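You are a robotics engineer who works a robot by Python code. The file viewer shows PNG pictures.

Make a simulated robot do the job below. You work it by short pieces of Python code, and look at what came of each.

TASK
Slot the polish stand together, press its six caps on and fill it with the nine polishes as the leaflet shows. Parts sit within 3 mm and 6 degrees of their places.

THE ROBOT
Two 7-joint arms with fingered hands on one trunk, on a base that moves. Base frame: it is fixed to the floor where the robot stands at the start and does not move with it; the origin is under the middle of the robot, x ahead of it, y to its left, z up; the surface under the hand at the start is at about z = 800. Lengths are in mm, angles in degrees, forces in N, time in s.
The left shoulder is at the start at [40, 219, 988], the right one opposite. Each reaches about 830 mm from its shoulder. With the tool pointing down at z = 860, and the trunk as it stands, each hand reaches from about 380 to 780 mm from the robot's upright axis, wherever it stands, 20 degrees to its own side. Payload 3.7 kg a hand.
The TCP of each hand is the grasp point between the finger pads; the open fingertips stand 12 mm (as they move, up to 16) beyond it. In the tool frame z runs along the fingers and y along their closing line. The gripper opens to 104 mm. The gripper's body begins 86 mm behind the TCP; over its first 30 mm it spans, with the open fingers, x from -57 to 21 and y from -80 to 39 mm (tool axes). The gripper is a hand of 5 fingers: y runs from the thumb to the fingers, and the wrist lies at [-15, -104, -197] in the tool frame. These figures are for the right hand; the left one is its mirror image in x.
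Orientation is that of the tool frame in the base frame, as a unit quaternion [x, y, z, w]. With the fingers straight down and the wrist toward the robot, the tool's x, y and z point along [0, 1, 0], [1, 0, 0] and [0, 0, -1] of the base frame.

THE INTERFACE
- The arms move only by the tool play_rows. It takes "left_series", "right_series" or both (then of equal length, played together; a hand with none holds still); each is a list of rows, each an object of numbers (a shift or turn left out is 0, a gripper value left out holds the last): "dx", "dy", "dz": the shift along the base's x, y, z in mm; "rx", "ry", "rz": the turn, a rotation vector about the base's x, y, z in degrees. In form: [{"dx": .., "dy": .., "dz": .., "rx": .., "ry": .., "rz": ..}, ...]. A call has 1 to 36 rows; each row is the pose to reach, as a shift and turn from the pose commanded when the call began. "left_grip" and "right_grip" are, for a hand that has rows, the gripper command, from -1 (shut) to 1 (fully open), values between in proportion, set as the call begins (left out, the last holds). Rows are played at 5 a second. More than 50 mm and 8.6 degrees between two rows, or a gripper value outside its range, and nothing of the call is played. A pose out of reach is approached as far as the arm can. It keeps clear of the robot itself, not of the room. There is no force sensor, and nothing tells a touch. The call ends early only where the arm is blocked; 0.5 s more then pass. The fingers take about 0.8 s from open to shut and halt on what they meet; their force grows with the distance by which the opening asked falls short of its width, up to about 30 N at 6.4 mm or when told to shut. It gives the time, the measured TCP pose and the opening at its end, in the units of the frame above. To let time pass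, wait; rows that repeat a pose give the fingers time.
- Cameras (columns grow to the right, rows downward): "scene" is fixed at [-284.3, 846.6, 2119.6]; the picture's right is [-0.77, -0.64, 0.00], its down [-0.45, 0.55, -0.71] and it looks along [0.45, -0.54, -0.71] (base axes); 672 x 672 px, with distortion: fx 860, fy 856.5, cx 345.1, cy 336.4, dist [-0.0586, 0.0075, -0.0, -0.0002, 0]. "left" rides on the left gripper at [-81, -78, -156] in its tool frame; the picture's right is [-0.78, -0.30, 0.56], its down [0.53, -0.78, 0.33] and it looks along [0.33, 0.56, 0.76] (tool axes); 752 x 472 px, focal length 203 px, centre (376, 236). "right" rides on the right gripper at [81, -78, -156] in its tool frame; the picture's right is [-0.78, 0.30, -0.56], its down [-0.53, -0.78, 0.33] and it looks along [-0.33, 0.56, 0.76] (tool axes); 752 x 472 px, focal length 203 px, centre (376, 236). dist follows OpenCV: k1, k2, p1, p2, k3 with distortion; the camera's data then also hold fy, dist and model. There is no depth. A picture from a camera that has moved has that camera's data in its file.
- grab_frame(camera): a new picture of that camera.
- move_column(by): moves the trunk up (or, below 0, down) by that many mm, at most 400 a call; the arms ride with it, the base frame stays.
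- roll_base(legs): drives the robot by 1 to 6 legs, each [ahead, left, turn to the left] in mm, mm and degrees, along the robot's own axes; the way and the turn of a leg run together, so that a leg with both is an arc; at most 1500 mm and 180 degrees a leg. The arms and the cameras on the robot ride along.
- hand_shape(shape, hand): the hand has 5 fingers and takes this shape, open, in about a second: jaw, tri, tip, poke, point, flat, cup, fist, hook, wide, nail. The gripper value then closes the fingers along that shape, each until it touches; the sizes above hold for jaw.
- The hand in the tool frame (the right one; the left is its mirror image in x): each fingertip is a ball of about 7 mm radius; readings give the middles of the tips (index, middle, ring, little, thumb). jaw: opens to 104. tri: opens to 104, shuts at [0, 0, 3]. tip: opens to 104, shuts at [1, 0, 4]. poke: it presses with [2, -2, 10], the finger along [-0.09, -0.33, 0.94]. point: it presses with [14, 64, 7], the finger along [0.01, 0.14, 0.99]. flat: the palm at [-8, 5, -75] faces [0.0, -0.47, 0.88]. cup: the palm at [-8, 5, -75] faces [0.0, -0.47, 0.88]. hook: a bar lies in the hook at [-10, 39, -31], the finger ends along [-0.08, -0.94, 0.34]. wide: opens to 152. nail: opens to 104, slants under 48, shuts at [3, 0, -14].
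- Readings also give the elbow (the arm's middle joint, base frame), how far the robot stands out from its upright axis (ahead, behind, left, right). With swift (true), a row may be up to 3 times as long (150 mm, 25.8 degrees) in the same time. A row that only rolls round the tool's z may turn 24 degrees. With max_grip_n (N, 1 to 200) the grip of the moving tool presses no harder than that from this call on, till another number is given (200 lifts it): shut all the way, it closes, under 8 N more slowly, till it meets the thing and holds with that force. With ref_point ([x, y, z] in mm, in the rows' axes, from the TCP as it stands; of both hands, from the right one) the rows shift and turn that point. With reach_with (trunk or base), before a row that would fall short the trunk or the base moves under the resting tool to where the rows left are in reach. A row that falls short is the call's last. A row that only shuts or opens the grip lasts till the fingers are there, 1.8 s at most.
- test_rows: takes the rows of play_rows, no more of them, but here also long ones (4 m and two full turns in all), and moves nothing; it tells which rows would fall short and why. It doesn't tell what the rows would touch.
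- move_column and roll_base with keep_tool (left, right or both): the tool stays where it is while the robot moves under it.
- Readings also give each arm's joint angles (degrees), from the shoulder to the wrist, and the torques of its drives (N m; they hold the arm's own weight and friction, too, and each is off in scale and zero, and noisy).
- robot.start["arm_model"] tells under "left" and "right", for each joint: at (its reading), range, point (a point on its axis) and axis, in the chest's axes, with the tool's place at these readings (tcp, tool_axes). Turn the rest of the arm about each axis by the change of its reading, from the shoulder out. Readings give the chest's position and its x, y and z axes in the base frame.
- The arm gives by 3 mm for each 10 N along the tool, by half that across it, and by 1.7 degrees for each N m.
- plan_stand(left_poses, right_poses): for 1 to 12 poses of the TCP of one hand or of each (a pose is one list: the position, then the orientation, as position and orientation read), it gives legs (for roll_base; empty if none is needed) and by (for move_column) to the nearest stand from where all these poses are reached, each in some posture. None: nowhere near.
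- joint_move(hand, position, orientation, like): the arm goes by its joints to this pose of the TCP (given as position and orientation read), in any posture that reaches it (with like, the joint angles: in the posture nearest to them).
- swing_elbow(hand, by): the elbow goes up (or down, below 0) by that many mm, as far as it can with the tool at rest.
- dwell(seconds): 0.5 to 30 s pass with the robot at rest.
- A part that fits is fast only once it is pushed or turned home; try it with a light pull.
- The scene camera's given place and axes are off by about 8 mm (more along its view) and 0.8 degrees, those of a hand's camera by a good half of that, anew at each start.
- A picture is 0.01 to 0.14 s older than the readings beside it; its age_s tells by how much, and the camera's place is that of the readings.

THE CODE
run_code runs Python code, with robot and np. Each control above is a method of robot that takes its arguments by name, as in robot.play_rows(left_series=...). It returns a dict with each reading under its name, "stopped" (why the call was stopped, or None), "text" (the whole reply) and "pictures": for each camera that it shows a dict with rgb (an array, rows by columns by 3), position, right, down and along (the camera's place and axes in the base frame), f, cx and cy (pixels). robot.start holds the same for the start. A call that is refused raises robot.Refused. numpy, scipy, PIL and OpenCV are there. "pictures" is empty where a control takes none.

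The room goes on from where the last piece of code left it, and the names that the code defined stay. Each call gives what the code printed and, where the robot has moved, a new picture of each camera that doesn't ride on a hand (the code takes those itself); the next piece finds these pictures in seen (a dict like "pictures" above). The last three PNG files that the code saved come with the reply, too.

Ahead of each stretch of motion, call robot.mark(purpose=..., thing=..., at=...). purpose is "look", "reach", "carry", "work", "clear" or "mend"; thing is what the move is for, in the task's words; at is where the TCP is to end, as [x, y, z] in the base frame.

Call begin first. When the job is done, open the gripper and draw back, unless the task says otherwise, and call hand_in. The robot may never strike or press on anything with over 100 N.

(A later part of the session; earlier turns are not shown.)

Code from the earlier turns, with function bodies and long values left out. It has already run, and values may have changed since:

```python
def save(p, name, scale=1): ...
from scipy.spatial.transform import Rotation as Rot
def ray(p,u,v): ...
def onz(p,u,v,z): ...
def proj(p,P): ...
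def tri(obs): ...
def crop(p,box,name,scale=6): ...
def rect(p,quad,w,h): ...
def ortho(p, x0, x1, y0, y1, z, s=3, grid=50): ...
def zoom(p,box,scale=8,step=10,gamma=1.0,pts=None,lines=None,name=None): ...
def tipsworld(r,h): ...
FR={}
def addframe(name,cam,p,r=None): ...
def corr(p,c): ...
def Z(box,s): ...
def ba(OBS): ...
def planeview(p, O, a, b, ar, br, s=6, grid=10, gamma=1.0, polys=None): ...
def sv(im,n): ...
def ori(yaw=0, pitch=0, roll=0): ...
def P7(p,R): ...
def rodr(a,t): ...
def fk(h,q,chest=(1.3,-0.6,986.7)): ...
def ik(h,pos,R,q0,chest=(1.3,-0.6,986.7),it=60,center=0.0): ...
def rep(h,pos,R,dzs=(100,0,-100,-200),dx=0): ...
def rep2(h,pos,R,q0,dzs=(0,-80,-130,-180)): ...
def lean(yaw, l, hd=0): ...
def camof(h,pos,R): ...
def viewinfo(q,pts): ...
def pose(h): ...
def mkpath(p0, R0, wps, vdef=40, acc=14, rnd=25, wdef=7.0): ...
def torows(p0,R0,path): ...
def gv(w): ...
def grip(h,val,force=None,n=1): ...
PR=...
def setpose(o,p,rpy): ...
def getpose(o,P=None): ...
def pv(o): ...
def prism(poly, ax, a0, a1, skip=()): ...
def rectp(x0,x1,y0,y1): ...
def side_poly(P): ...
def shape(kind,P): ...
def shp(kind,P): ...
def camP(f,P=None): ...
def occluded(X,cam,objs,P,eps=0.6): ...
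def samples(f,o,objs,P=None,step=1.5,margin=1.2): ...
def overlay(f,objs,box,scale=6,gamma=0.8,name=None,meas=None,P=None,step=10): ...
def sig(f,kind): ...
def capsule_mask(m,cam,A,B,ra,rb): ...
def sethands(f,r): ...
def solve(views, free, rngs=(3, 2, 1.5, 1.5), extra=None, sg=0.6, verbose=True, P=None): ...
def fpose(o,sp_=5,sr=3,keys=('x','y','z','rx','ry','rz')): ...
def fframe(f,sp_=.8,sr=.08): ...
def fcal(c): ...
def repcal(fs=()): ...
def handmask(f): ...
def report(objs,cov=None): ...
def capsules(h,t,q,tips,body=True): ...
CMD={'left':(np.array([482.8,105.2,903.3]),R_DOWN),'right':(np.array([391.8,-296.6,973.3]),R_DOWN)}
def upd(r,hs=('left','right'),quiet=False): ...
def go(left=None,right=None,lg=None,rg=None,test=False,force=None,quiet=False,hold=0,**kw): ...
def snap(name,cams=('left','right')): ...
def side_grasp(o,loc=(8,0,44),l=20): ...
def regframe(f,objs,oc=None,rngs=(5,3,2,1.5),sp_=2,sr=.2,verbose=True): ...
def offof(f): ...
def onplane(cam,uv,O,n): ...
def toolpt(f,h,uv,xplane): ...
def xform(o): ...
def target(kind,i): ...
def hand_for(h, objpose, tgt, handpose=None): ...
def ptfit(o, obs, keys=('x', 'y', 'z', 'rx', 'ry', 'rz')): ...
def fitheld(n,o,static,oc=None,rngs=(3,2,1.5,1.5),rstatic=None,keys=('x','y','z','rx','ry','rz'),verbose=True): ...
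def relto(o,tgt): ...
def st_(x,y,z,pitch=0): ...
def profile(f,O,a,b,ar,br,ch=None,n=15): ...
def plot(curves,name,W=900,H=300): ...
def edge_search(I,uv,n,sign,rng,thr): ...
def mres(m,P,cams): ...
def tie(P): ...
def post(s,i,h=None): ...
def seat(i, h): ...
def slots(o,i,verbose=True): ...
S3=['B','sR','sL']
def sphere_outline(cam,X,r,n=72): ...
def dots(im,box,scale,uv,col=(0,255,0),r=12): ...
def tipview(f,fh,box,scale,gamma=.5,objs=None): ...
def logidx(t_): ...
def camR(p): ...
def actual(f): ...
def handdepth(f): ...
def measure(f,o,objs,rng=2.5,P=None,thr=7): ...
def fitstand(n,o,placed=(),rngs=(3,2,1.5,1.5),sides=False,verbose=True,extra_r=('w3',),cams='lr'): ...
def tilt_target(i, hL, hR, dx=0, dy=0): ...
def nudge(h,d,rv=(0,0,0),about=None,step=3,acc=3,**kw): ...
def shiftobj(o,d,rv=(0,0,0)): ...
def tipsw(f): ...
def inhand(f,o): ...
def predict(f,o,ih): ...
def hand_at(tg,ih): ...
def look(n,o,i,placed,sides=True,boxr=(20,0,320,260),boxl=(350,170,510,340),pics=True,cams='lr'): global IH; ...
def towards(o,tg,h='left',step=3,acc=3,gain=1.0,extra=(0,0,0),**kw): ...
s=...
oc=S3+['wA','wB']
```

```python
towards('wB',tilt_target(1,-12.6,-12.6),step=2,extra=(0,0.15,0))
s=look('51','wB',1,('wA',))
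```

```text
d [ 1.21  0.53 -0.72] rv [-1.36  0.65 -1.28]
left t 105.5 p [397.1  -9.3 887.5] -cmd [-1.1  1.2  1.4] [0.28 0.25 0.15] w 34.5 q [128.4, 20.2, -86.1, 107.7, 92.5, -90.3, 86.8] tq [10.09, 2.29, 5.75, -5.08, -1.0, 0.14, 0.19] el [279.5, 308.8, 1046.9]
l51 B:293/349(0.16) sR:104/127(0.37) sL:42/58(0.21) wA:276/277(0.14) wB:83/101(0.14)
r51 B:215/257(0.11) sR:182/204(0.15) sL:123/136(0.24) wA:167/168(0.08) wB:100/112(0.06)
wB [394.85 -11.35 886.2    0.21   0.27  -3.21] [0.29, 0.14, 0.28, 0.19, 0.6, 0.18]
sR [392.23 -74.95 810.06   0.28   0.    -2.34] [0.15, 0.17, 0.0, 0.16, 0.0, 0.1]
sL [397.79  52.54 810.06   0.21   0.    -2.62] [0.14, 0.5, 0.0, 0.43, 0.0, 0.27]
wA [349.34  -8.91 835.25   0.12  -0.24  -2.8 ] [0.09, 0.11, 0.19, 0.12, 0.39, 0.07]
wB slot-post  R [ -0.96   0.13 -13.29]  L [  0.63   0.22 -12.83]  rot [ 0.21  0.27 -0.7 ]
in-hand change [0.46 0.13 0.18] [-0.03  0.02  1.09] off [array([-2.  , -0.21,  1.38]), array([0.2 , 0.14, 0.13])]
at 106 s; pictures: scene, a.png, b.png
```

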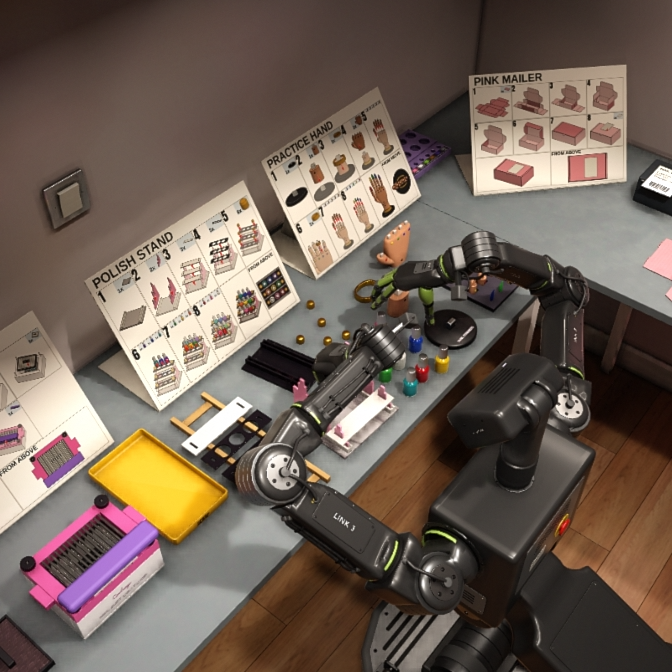

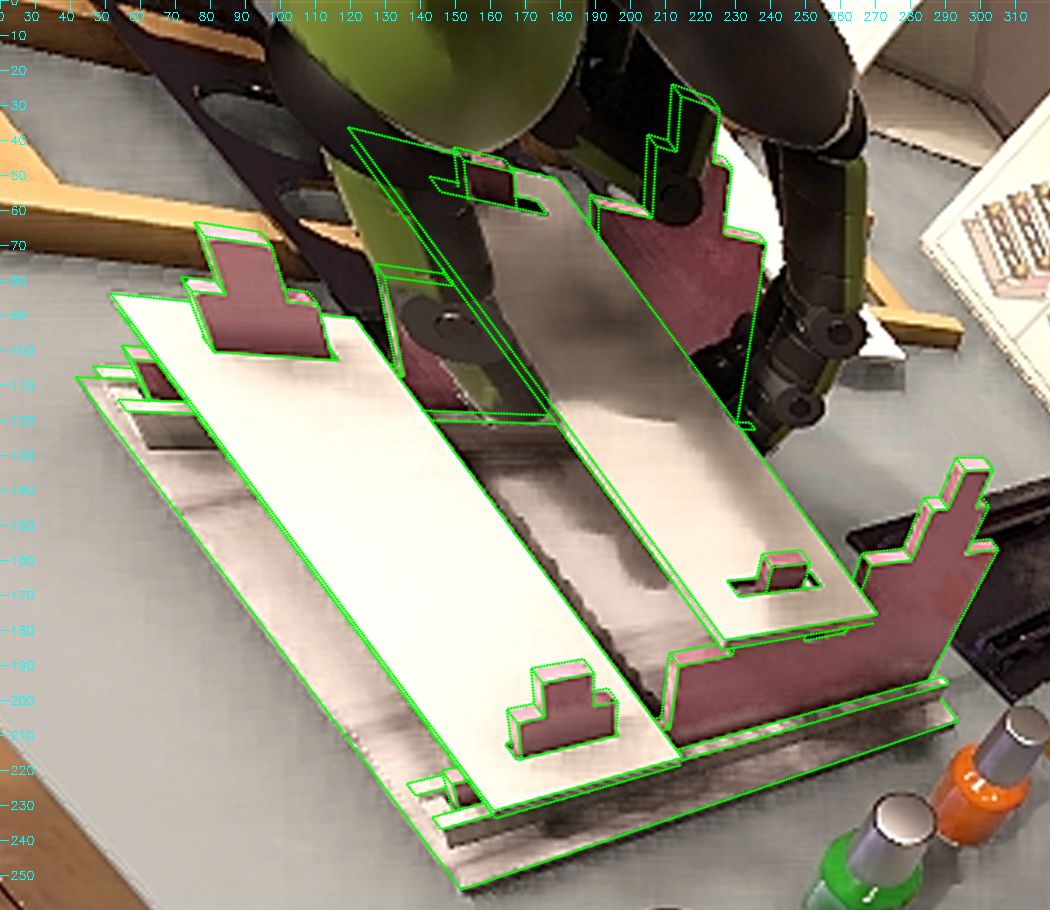

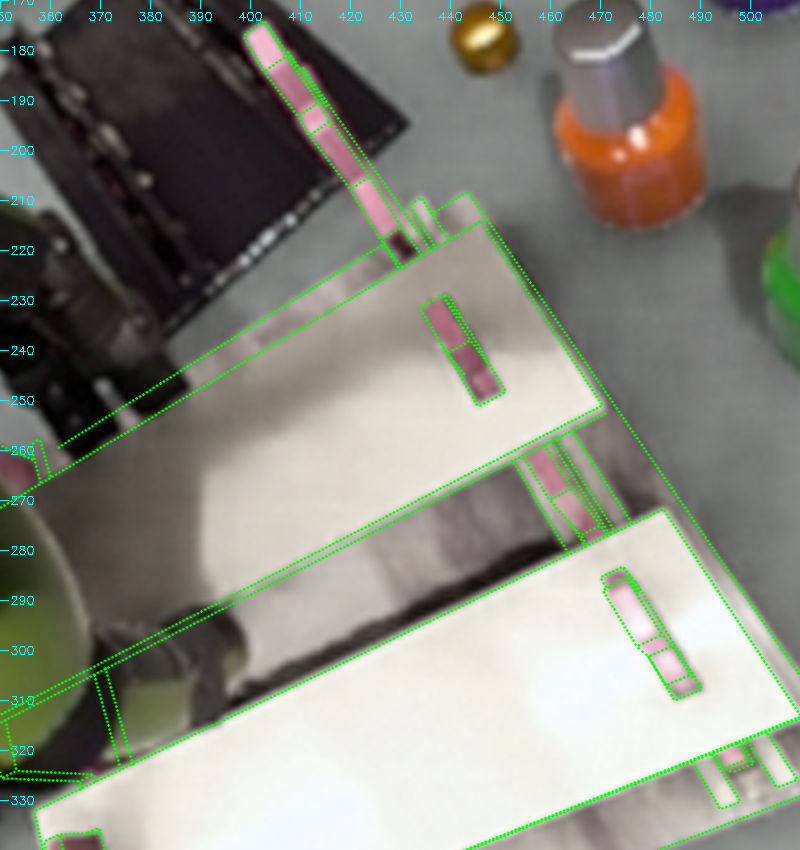

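```python
t,_=getpose('wB'); p,R=CMD['left']; dR=Rot.from_rotvec(np.radians([-0.15,-0.1,0.7]))
p2=t+dR.apply(p-t)+[0.2,-0.1,0]
go(left=[(p2+[0,0,-0.1],dR*R,1),(p2+[0,0,-4.5],dR*R,1.6)],acc=2,rnd=0)
s=look('52','wB',1,('wA',))
```

```text
left t 107.4 p [396.6 -12.1 881.5] -cmd [-1.8 -1.5 -0.1] [ 0.09 -0.12 -0.05] w 34.5 q [128.0, 20.2, -86.5, 108.4, 91.7, -89.9, 88.1] tq [9.98, 1.55, 5.57, -4.38, -1.06, 0.18, 0.34] el [279.4, 309.7, 1049.1]
l52 B:277/354(0.15) sR:105/136(0.43) sL:41/59(0.26) wA:281/281(0.14) wB:56/88(0.20)
r52 B:222/260(0.11) sR:190/205(0.15) sL:113/121(0.28) wA:168/168(0.07) wB:39/101(0.14)
wB [398.13 -11.83 881.13   0.19  -0.53  -3.71] [1.17, 0.17, 1.12, 0.8, 2.78, 0.53]
sR [392.18 -75.16 810.06   0.14   0.    -2.41] [0.16, 0.18, 0.0, 0.16, 0.0, 0.11]
sL [397.69  52.6  810.06   0.24   0.    -2.39] [0.14, 0.55, 0.0, 0.43, 0.0, 0.37]
wA [349.28  -8.98 835.26   0.09  -0.27  -2.8 ] [0.09, 0.11, 0.19, 0.12, 0.38, 0.07]
wB slot-post  R [  1.86  -0.18 -18.35]  L [  4.63  -0.16 -17.92]  rot [ 0.19 -0.53 -1.2 ]
in-hand change [0.46 2.47 0.51] [-0.43  0.28  0.96] off [array([-1.41, -0.94,  1.31]), array([ 0.02, -0.07, -0.14])]
at 107 s; pictures: scene, a.png, b.png
```

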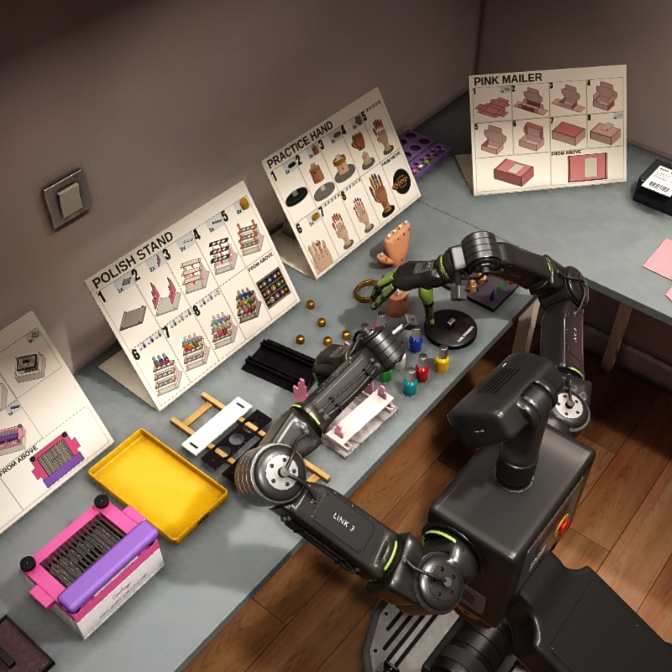

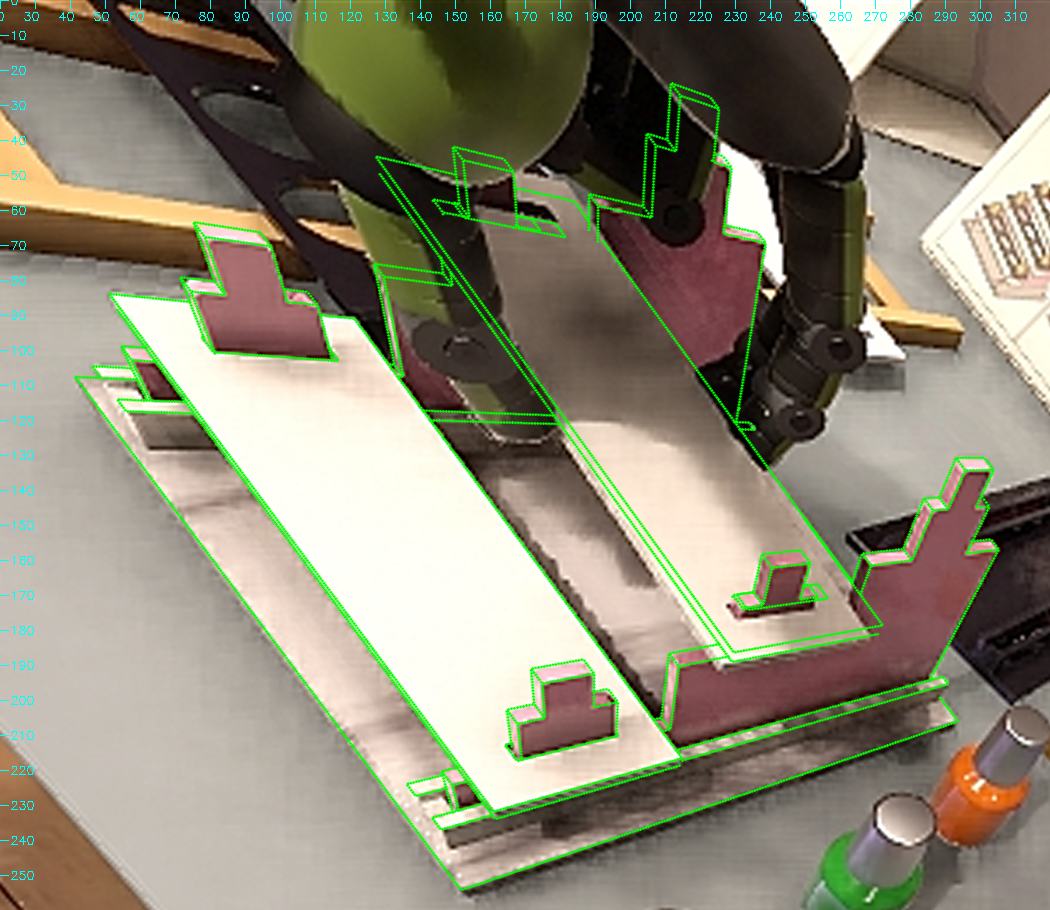

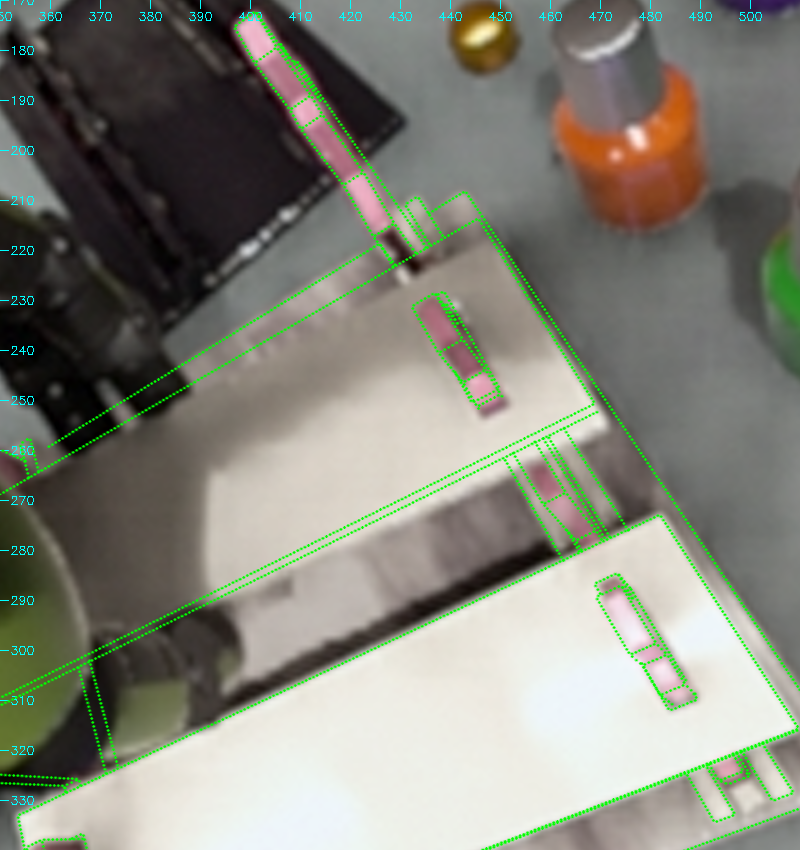

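```python
zoom(FR['r52'],(140,35,200,85),14,step=5,gamma=.6,name='a.png'); zoom(FR['r52'],(215,145,285,200),13,step=5,name='b.png'); zoom(FR['l52'],(420,205,480,265),14,step=5,name='c.png')
```

```text
at 107 s; pictures: a.png, b.png, c.png
```

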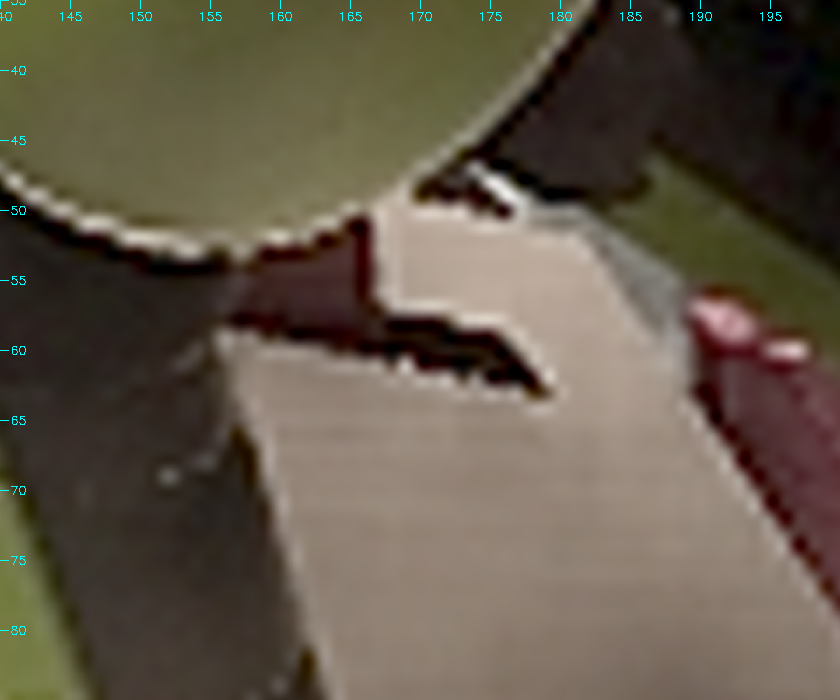

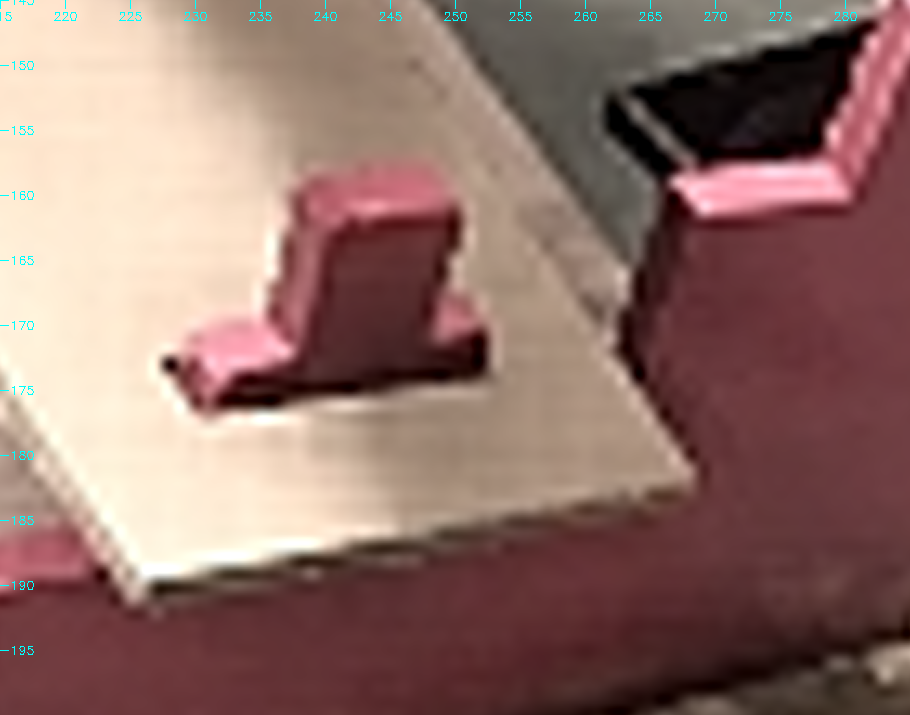

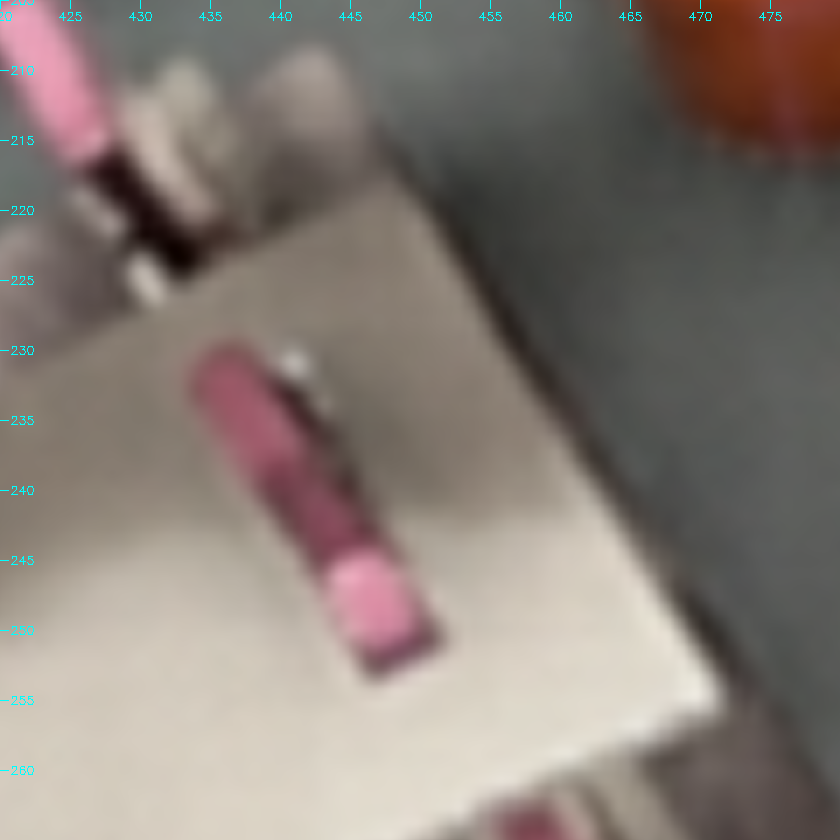

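```python
ptfit('wB',[('r52',[19.9,77.7,0],(181.5,51.7)),('r52',[10.5,61.4,0],(179.8,63.7)),('r52',[10.5,66.4,0],(176,58.5)),('r52',[19.9,-77.7,0],(268.7,181.8)),('r52',[-19.9,-77.7,0],(226.2,189.7)),('l52',[19.9,-77.7,0],(447.8,217.5)),('l52',[-19.9,-77.7,0],(472,254.3))])
M=fitstand('52','wB',placed=('wA',),sides=True,extra_r=(),rngs=(1.5,1.2,1.2)); slots('wB',1)
ih=inhand('l52','wB'); IH=ih; t,R=getpose('wB'); print(R.inv().apply(tipsw('l52')-t).round(1))
oc=S3+['wA','wB']; overlay('r52',oc,(100,0,320,200),5,name='a.png'); overlay('l52',oc,(350,190,490,320),7,name='b.png')
```

```text
wB [396.  -12.1 881.8   3.7  -0.1  -3.8] res [ 0.3  0.2 -0.7 -0.5  0.2  0.3  0.3  0.   0.   0.1  0.5 -0.1 -0.5  0.2]
l52 B:276/353(0.15) sR:99/138(0.39) sL:41/59(0.25) wA:277/277(0.13) wB:69/91(0.19)
r52 B:230/268(0.11) sR:190/205(0.14) sL:113/122(0.27) wA:168/168(0.07) wB:56/79(0.11)
wB [395.85 -11.93 881.58   3.75   0.14  -3.89] [0.36, 0.14, 0.38, 0.27, 0.8, 0.22]
sR [392.16 -75.24 810.06   0.07   0.    -2.45] [0.16, 0.18, 0.0, 0.16, 0.0, 0.11]
sL [397.67  52.62 810.06   0.26   0.    -2.37] [0.14, 0.55, 0.0, 0.43, 0.0, 0.37]
wA [349.27  -8.94 835.22   0.09  -0.29  -2.79] [0.09, 0.11, 0.19, 0.12, 0.38, 0.06]
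wB slot-post  R [ -0.63  -0.01 -21.85]  L [  2.54  -0.25 -13.49]  rot [ 3.75  0.09 -1.38]
[[ 25.   -8.2  -2.2]
 [ 24.9  10.4  -2.6]
 [ -5.2  32.5  64.8]
 [ -6.4  44.5  68. ]
 [-25.8   0.6  -1.2]]
at 107 s; pictures: a.png, b.png
```

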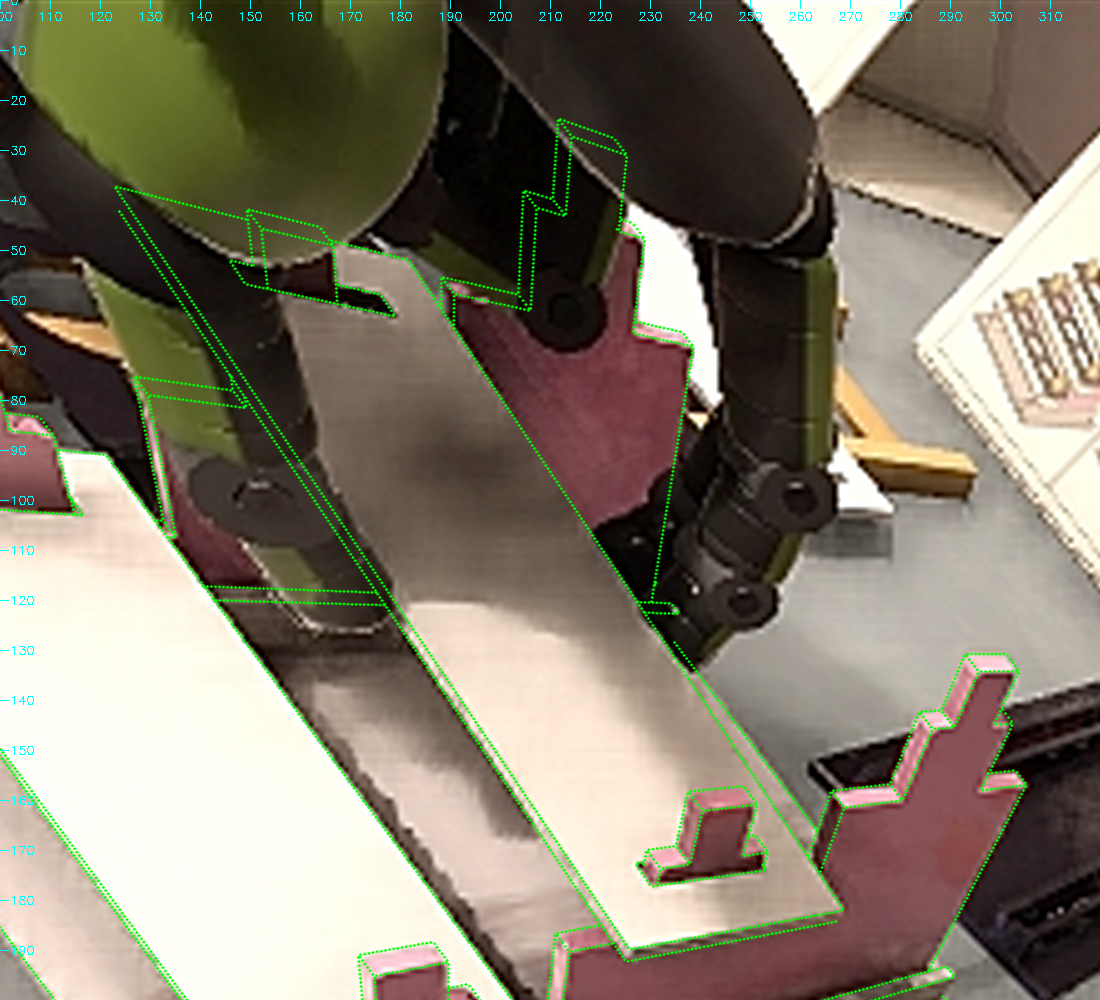

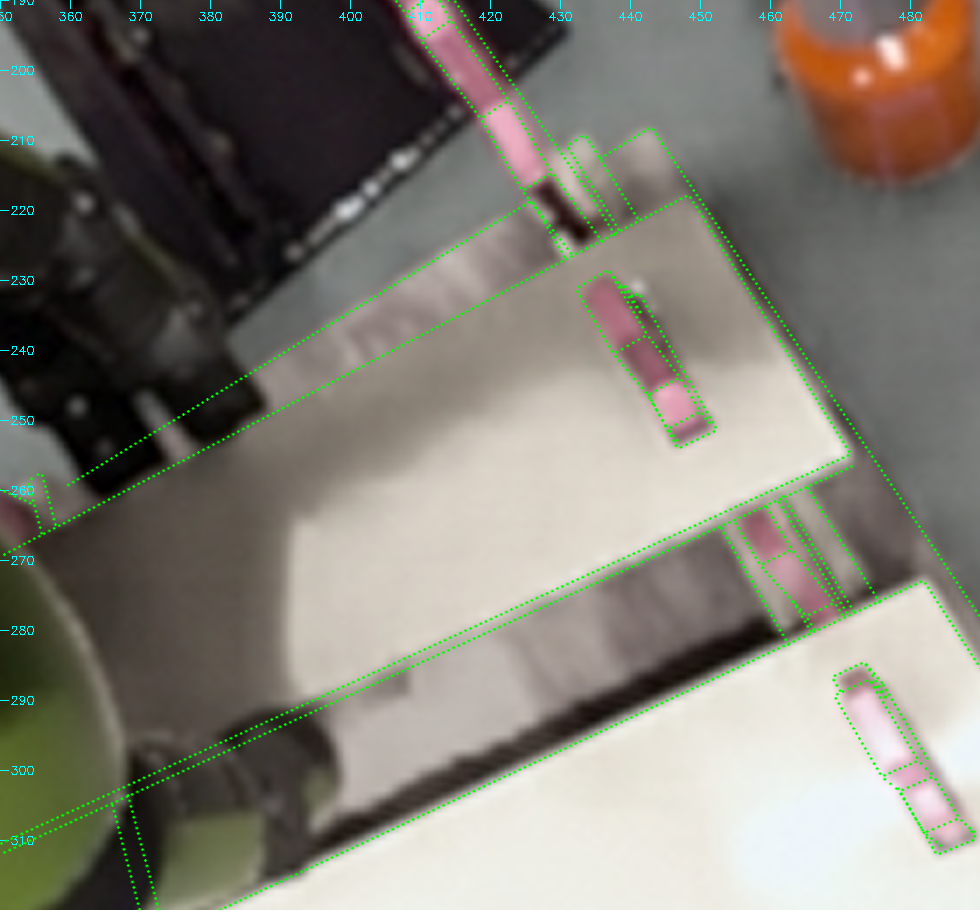

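```python
t,R=getpose('wB'); piv=t+R.apply([0,-63.9,-2])
nudge('left',[0.4,0.15,0],rv=(-0.7,0,1.45),about=piv,step=1,acc=1)
def look2(n,o,i,placed,guesses,**kw):
    # try several start poses for the held strip, keep the best
    global IH
    snap(n); oc=S3+list(placed)+[o]
    predict('l'+n,o,IH); regframe('l'+n,S3+list(placed),oc,rngs=(4,3,2,1.5),verbose=False); predict('l'+n,o,IH)
    base=pv(o).copy(); keep=dict(PR); best=None
    for g in guesses:
        PR.update(keep); v=base+np.array(g,float); setpose(o,v[:3],v[3:])
        fr=fpose(o); M,cov=solve({c+n:([o],oc) for c in 'lr'},fr,rngs=(2.5,1.8,1.3),verbose=False)
        cams={c+n:camP(c+n) for c in 'lr'}; sc=sum((np.abs(mres(m,PR,cams))<0.35).sum() for m in M)
        print('  ',g,sc,pv(o).round(1))
        if best is None or sc>best[0]: best=(sc,pv(o).copy())
    PR.update(keep); setpose(o,best[1][:3],best[1][3:])
    fitstand(n,o,placed=placed,sides=True,extra_r=(),rngs=(1.5,1.2)); s=slots(o,i)
    ih=inhand('l'+n,o); print('in-hand change',(ih[0]-IH[0]).round(2),np.degrees((ih[1]*IH[1].inv()).as_rotvec()).round(2),'off',[a.round(2) for a in offof('l'+n)]); IH=ih
    overlay('r'+n,oc,kw.get('boxr',(100,0,320,200)),5,name='a.png'); overlay('l'+n,oc,kw.get('boxl',(350,190,490,320)),7,name='b.png')
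    return s
G5=[(0,0,0,0,0,0),(0,0,0,2,0,0),(0,0,0,-2,0,0),(0,0,0,0,0,1.5),(0,0,0,0,0,-1.5)]
for c in 'lr': pass
for k in range(6): PR['fr.r53.%d'%k]=PR['fr.r52.%d'%k]
s=look2('53','wB',1,('wA',),G5)
```

```text
left t 109.7 p [396.7 -10.3 880.1] -cmd [-0.5 -0.1 -0.8] [0.22 0.17 0.11] w 34.1 q [128.1, 20.0, -86.6, 108.7, 91.7, -90.3, 90.0] tq [10.38, 2.44, 5.57, -3.96, -1.07, 0.01, 0.27] el [279.3, 306.8, 1047.4]
   (0, 0, 0, 0, 0, 0) 120 [395.2 -11.7 879.7   0.   -0.1  -2.5]
   (0, 0, 0, 2, 0, 0) 136 [394.7 -11.7 880.9   1.    1.1  -1.9]
   (0, 0, 0, -2, 0, 0) 120 [395.3 -11.7 879.6  -0.   -0.1  -2.5]
   (0, 0, 0, 0, 0, 1.5) 113 [395.2 -11.7 879.7   0.   -0.1  -2.4]
   (0, 0, 0, 0, 0, -1.5) 111 [395.4 -11.7 879.5  -0.1  -0.1  -2.5]
l53 B:304/353(0.19) sR:106/138(0.47) sL:43/56(0.19) wA:266/276(0.13) wB:77/95(0.11)
r53 B:234/270(0.10) sR:191/206(0.13) sL:108/124(0.22) wA:168/168(0.08) wB:87/105(0.11)
wB [394.99 -11.99 879.77  -0.05  -0.04  -2.47] [0.38, 0.13, 0.5, 0.37, 0.69, 0.27]
sR [392.11 -75.37 810.06   0.26   0.    -2.24] [0.15, 0.18, 0.0, 0.16, 0.0, 0.11]
sL [397.67  52.58 810.06   0.56   0.    -2.18] [0.13, 0.56, 0.0, 0.43, 0.0, 0.37]
wA [349.28  -9.33 835.18   0.06  -0.28  -2.77] [0.09, 0.11, 0.18, 0.12, 0.39, 0.07]
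wB slot-post  R [  0.14  -0.15 -19.44]  L [  0.1   -0.08 -19.54]  rot [-0.05 -0.04  0.04]
in-hand change [ 0.04 -0.21  0.18] [-0.24 -3.22  0.08] off [array([-0.85, -1.34,  0.42]), array([ 0.16,  0.1 , -0.06])]
at 110 s; pictures: scene, a.png, b.png
```

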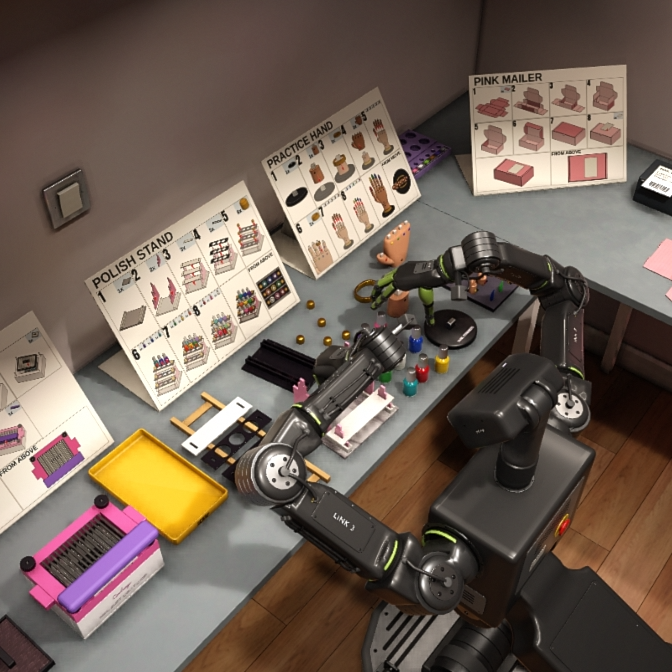

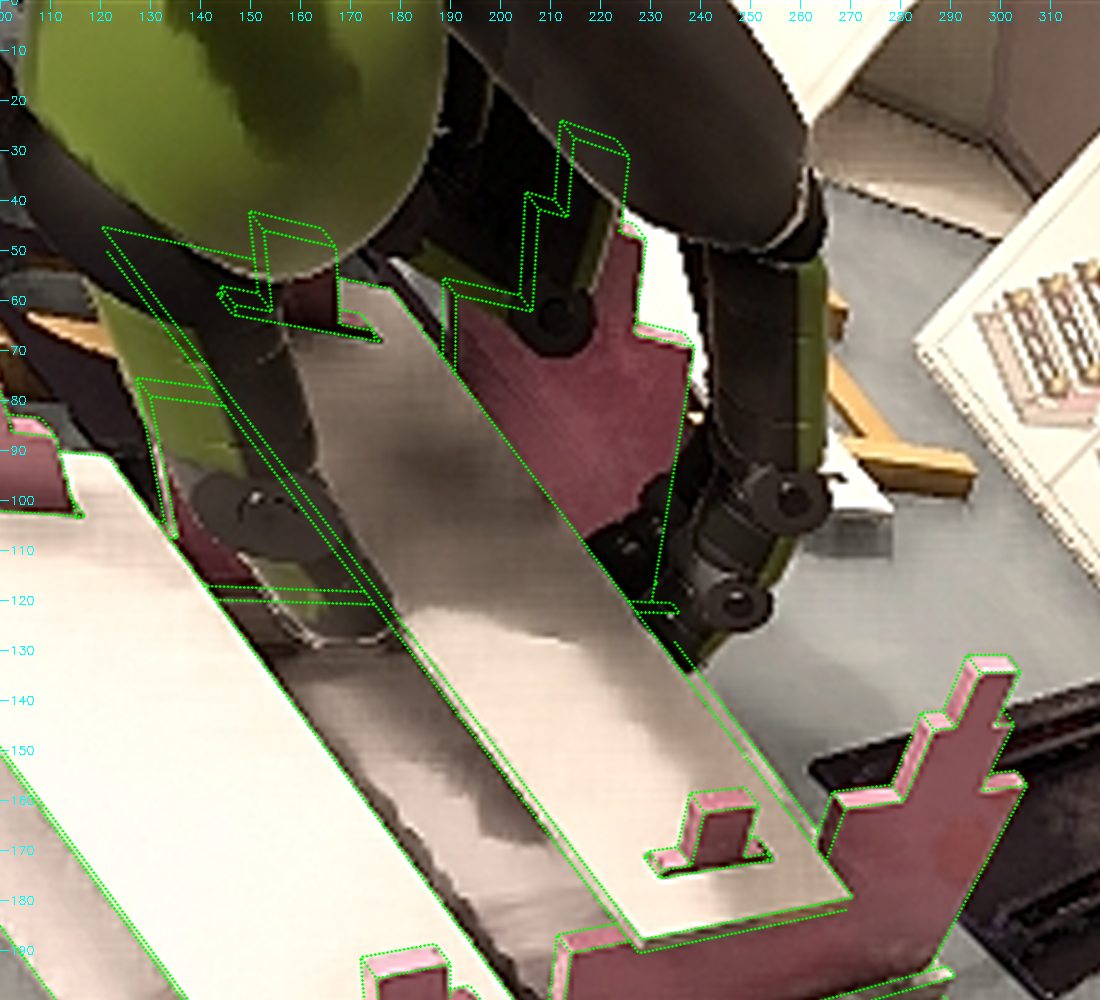

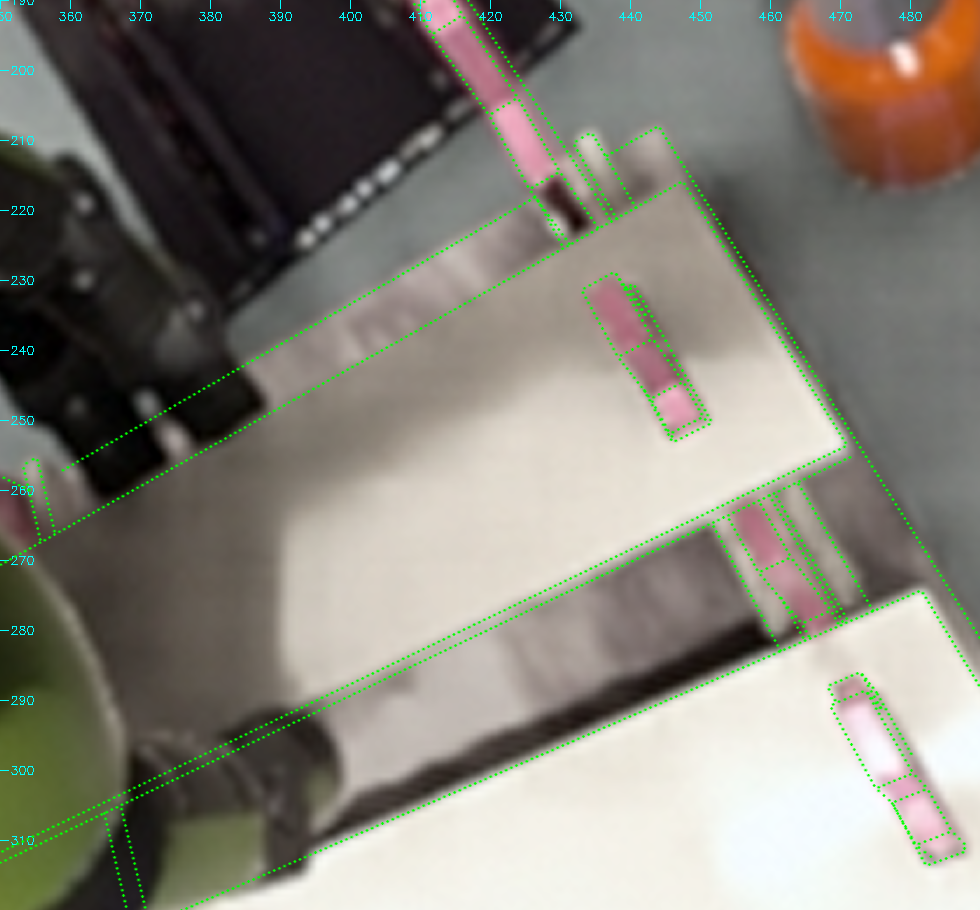

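```python
nudge('left',[0,0.6,-14.6],step=4,acc=3)
for k in range(6): PR['fr.r54.%d'%k]=PR['fr.r53.%d'%k]
s=look2('54','wB',1,('wA',),G5[:3])
```

```text
left t 111.1 p [395.7  -9.6 866.4] -cmd [-1.5 -0.   0.1] [0.22 0.17 0.11] w 34.1 q [126.9, 20.4, -87.4, 110.7, 90.3, -89.5, 91.6] tq [9.95, 2.32, 5.29, -4.45, -1.12, 0.1, 0.28] el [284.0, 311.1, 1042.4]
   (0, 0, 0, 0, 0, 0) 108 [394.8 -11.5 866.3  -0.2   1.1  -2.4]
   (0, 0, 0, 2, 0, 0) 108 [394.7 -11.5 866.3  -0.1   1.1  -2.4]
   (0, 0, 0, -2, 0, 0) 107 [394.8 -11.5 866.3  -0.2   1.1  -2.4]
l54 B:301/359(0.14) sR:121/163(0.43) sL:50/65(0.19) wA:248/263(0.14) wB:67/87(0.18)
r54 B:218/257(0.13) sR:194/212(0.15) sL:97/109(0.20) wA:155/156(0.09) wB:67/74(0.15)
wB [395.1  -11.12 866.05  -0.06   0.88  -2.34] [0.38, 0.13, 0.38, 0.26, 0.83, 0.24]
sR [392.27 -75.3  810.06  -0.12   0.    -2.23] [0.15, 0.19, 0.0, 0.16, 0.0, 0.11]
sL [397.56  52.81 810.06  -0.26   0.    -1.87] [0.13, 0.73, 0.0, 0.44, 0.0, 0.58]
wA [349.18  -9.23 835.27   0.08  -0.25  -2.66] [0.08, 0.1, 0.18, 0.12, 0.38, 0.06]
wB slot-post  R [  0.15   0.23 -33.15]  L [  0.09  -0.32 -33.28]  rot [-0.06  0.88  0.17]
in-hand change [-0.2   0.43 -0.13] [ 0.87 -0.06 -0.16] off [array([-1.17, -0.87,  1.14]), array([ 0.23,  0.15, -0.05])]
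at 111 s; pictures: scene, a.png, b.png
```

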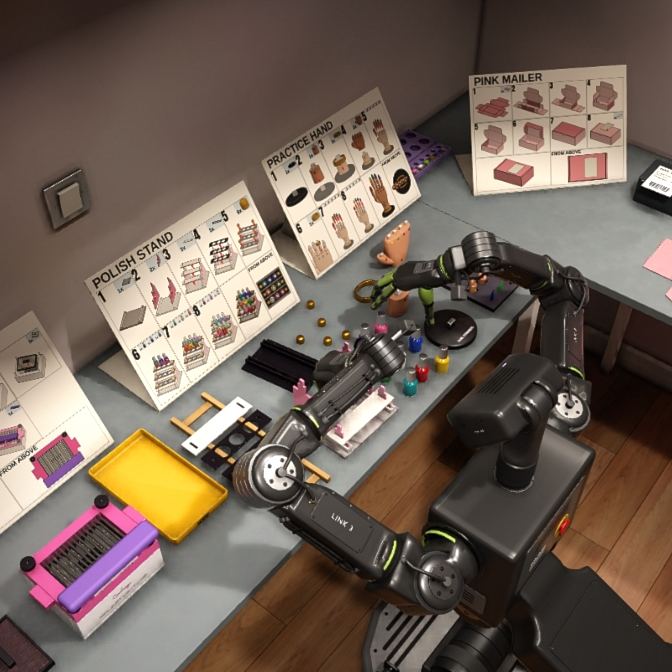

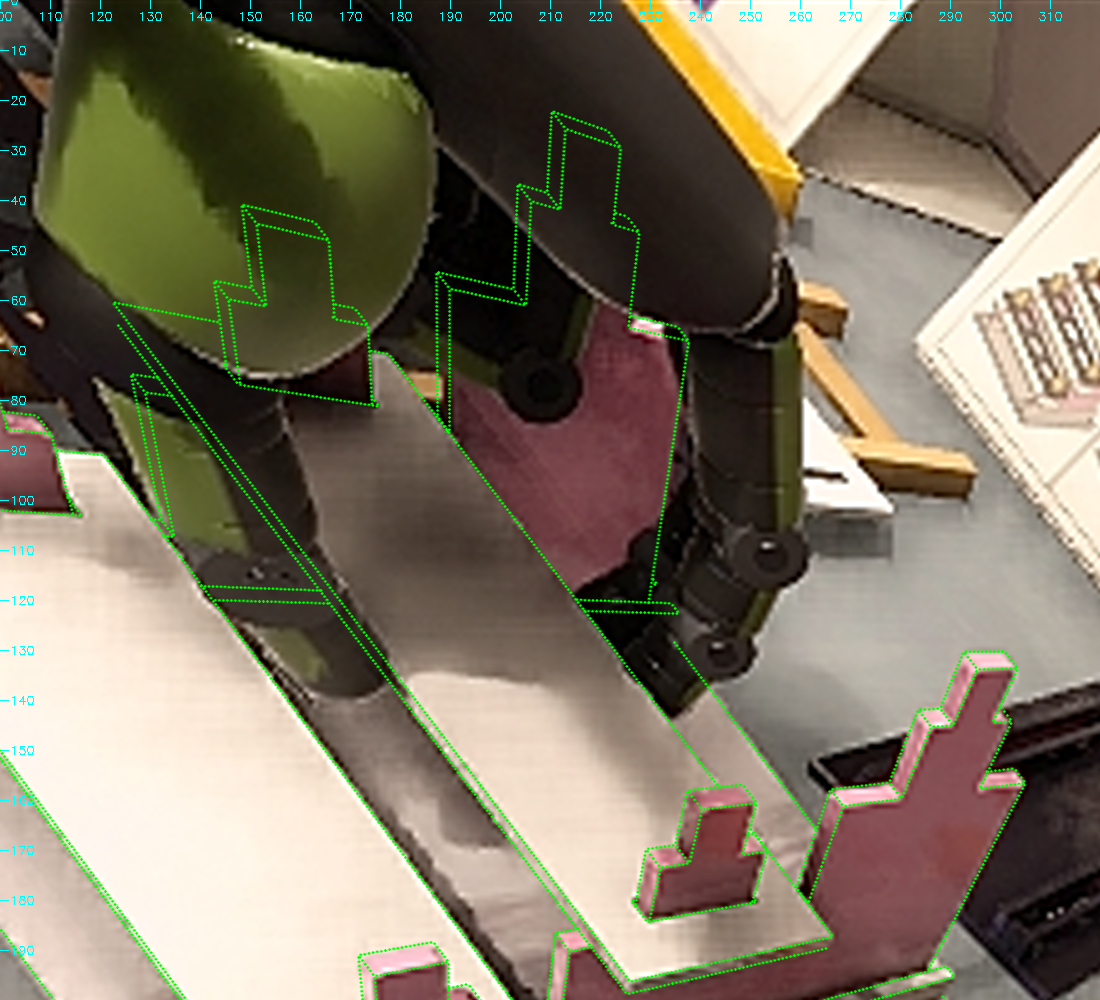

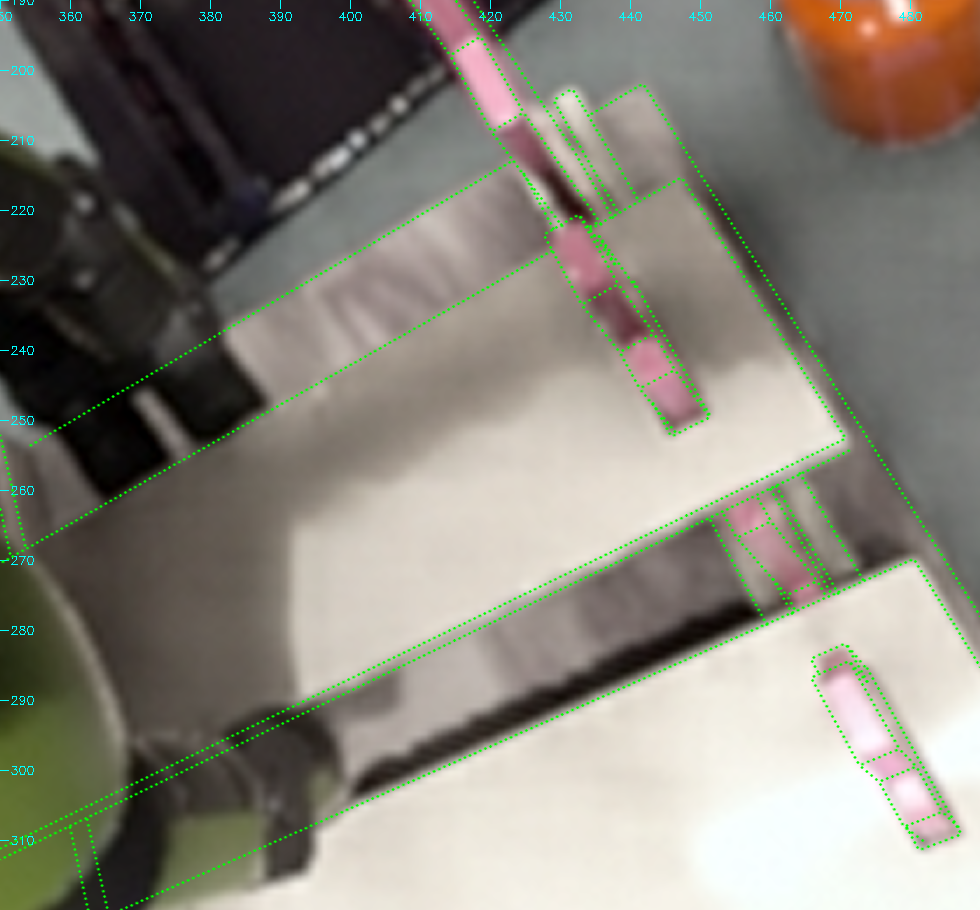

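```python
robot.mark(purpose='clear',thing='middle white shelf',at=[395,-10,930])
grip('left',gv(44),force=200,n=1)
p0,R0=CMD['left']
t2,R2=getpose('w2'); Rg=ori(-0.4,-0.6)
pre=np.array([564.8,t2[1]+0.8,830.])
robot.mark(purpose='reach',thing='top white shelf',at=[567,pre[1],819])
W=[(p0+[0,0,30],R0,15),(p0+[3,2,90],R0,35),([470,90,965],Rg,45),([pre[0]-6,pre[1]-4,890],Rg,40),(pre,Rg,16)]
go(left=W)
snap('55')
def refit_stand(f,placed,extra=('k1','k2')):
    fr=fframe(f,1.5,.15); fr.update(fpose('B',1,1,keys=('x','y','rz')))
    for q in placed: fr.update(fpose(q,1,1))
    for s_ in('sL','sR'): fr.update(fpose(s_,1,2,keys=('x','y','rx','rz')))
    M,cov=solve({f:(S3+list(placed)+list(extra),S3+list(placed))},fr,rngs=(2,1.5,1.5)); report(S3+list(placed),cov)
refit_stand('r55',('wA','wB'),extra=('k1',))
M,cov=regframe('l55',['w2','k3'],rngs=(4,3,2,1.5))
print(offof('l55')); T=tipsw('l55'); print(T.round(1)); print(pv('k3'),pv('w2'))
overlay('r55',S3+['wA','wB'],(20,10,320,260),3.5,name='a.png'); sv(tipview('l55','l55',(330,190,530,380),5,objs=['w2','k3']),'b.png')
```

```text
left t 112.4 p [395.7  -9.4 866.4] -cmd [-1.5  0.2  0.1] [0.22 0.17 0.11] w 43.8 q [126.9, 20.4, -87.4, 110.7, 90.3, -89.6, 91.6] tq [10.57, 2.32, 5.36, -4.21, -1.07, 0.04, 0.29] el [284.0, 311.1, 1042.4]
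  tips [[-9.5, 29.1, 3.6], [9.7, 28.4, 4.4], [24.8, -5.9, -58.0], [36.8, -6.5, -63.7], [-0.9, -30.0, 3.4]]
left t 116.2 p [565.2 171.2 830. ] -cmd [ 0.4 -0.3  0. ] [0.08 0.19 0.16] w 43.6 q [113.9, 39.9, -92.7, 92.3, 79.1, -79.0, 53.4] tq [13.06, -1.24, 6.57, -3.12, -0.87, 0.34, 0.26] el [274.6, 407.1, 959.7]
r55 B:254/317(0.11) sR:205/213(0.15) sL:290/297(0.26) wA:168/168(0.07) wB:134/140(0.11) k1:224/279(0.13)
B [394.36 -11.4  808.61   0.     0.    -2.47] [0.3, 0.26, 0.0, 0.0, 0.0, 0.12]
sR [391.93 -75.27 810.06   0.16   0.    -2.27] [0.32, 0.32, 0.0, 0.2, 0.0, 0.13]
sL [397.12  52.06 810.06   0.02   0.    -2.38] [0.18, 0.33, 0.0, 0.26, 0.0, 0.15]
wA [348.9   -9.35 835.22   0.07  -0.08  -2.61] [0.34, 0.55, 0.68, 0.23, 0.46, 0.12]
wB [394.64 -11.36 865.51  -0.03   0.38  -2.44] [0.49, 0.59, 0.65, 0.22, 0.53, 0.19]
l55 w2:112/112(0.06) k3:299/481(0.18)
(array([ 0.07616601, -0.37624098, -0.0925145 ]), array([0.04230688, 0.0579736 , 0.00659438]))
[[593.9 161.4 826.6]
 [593.4 180.6 825.8]
 [557.4 196.4 885.4]
 [556.6 207.1 891.6]
 [534.9 170.4 826.2]]
[508.26069213 170.96289525 817.47135412   0.           0.          -0.42435271] [560.17306108 170.69906561 817.48625008   0.           0.          -0.35841618]
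at 116 s; pictures: scene, a.png, b.png
```

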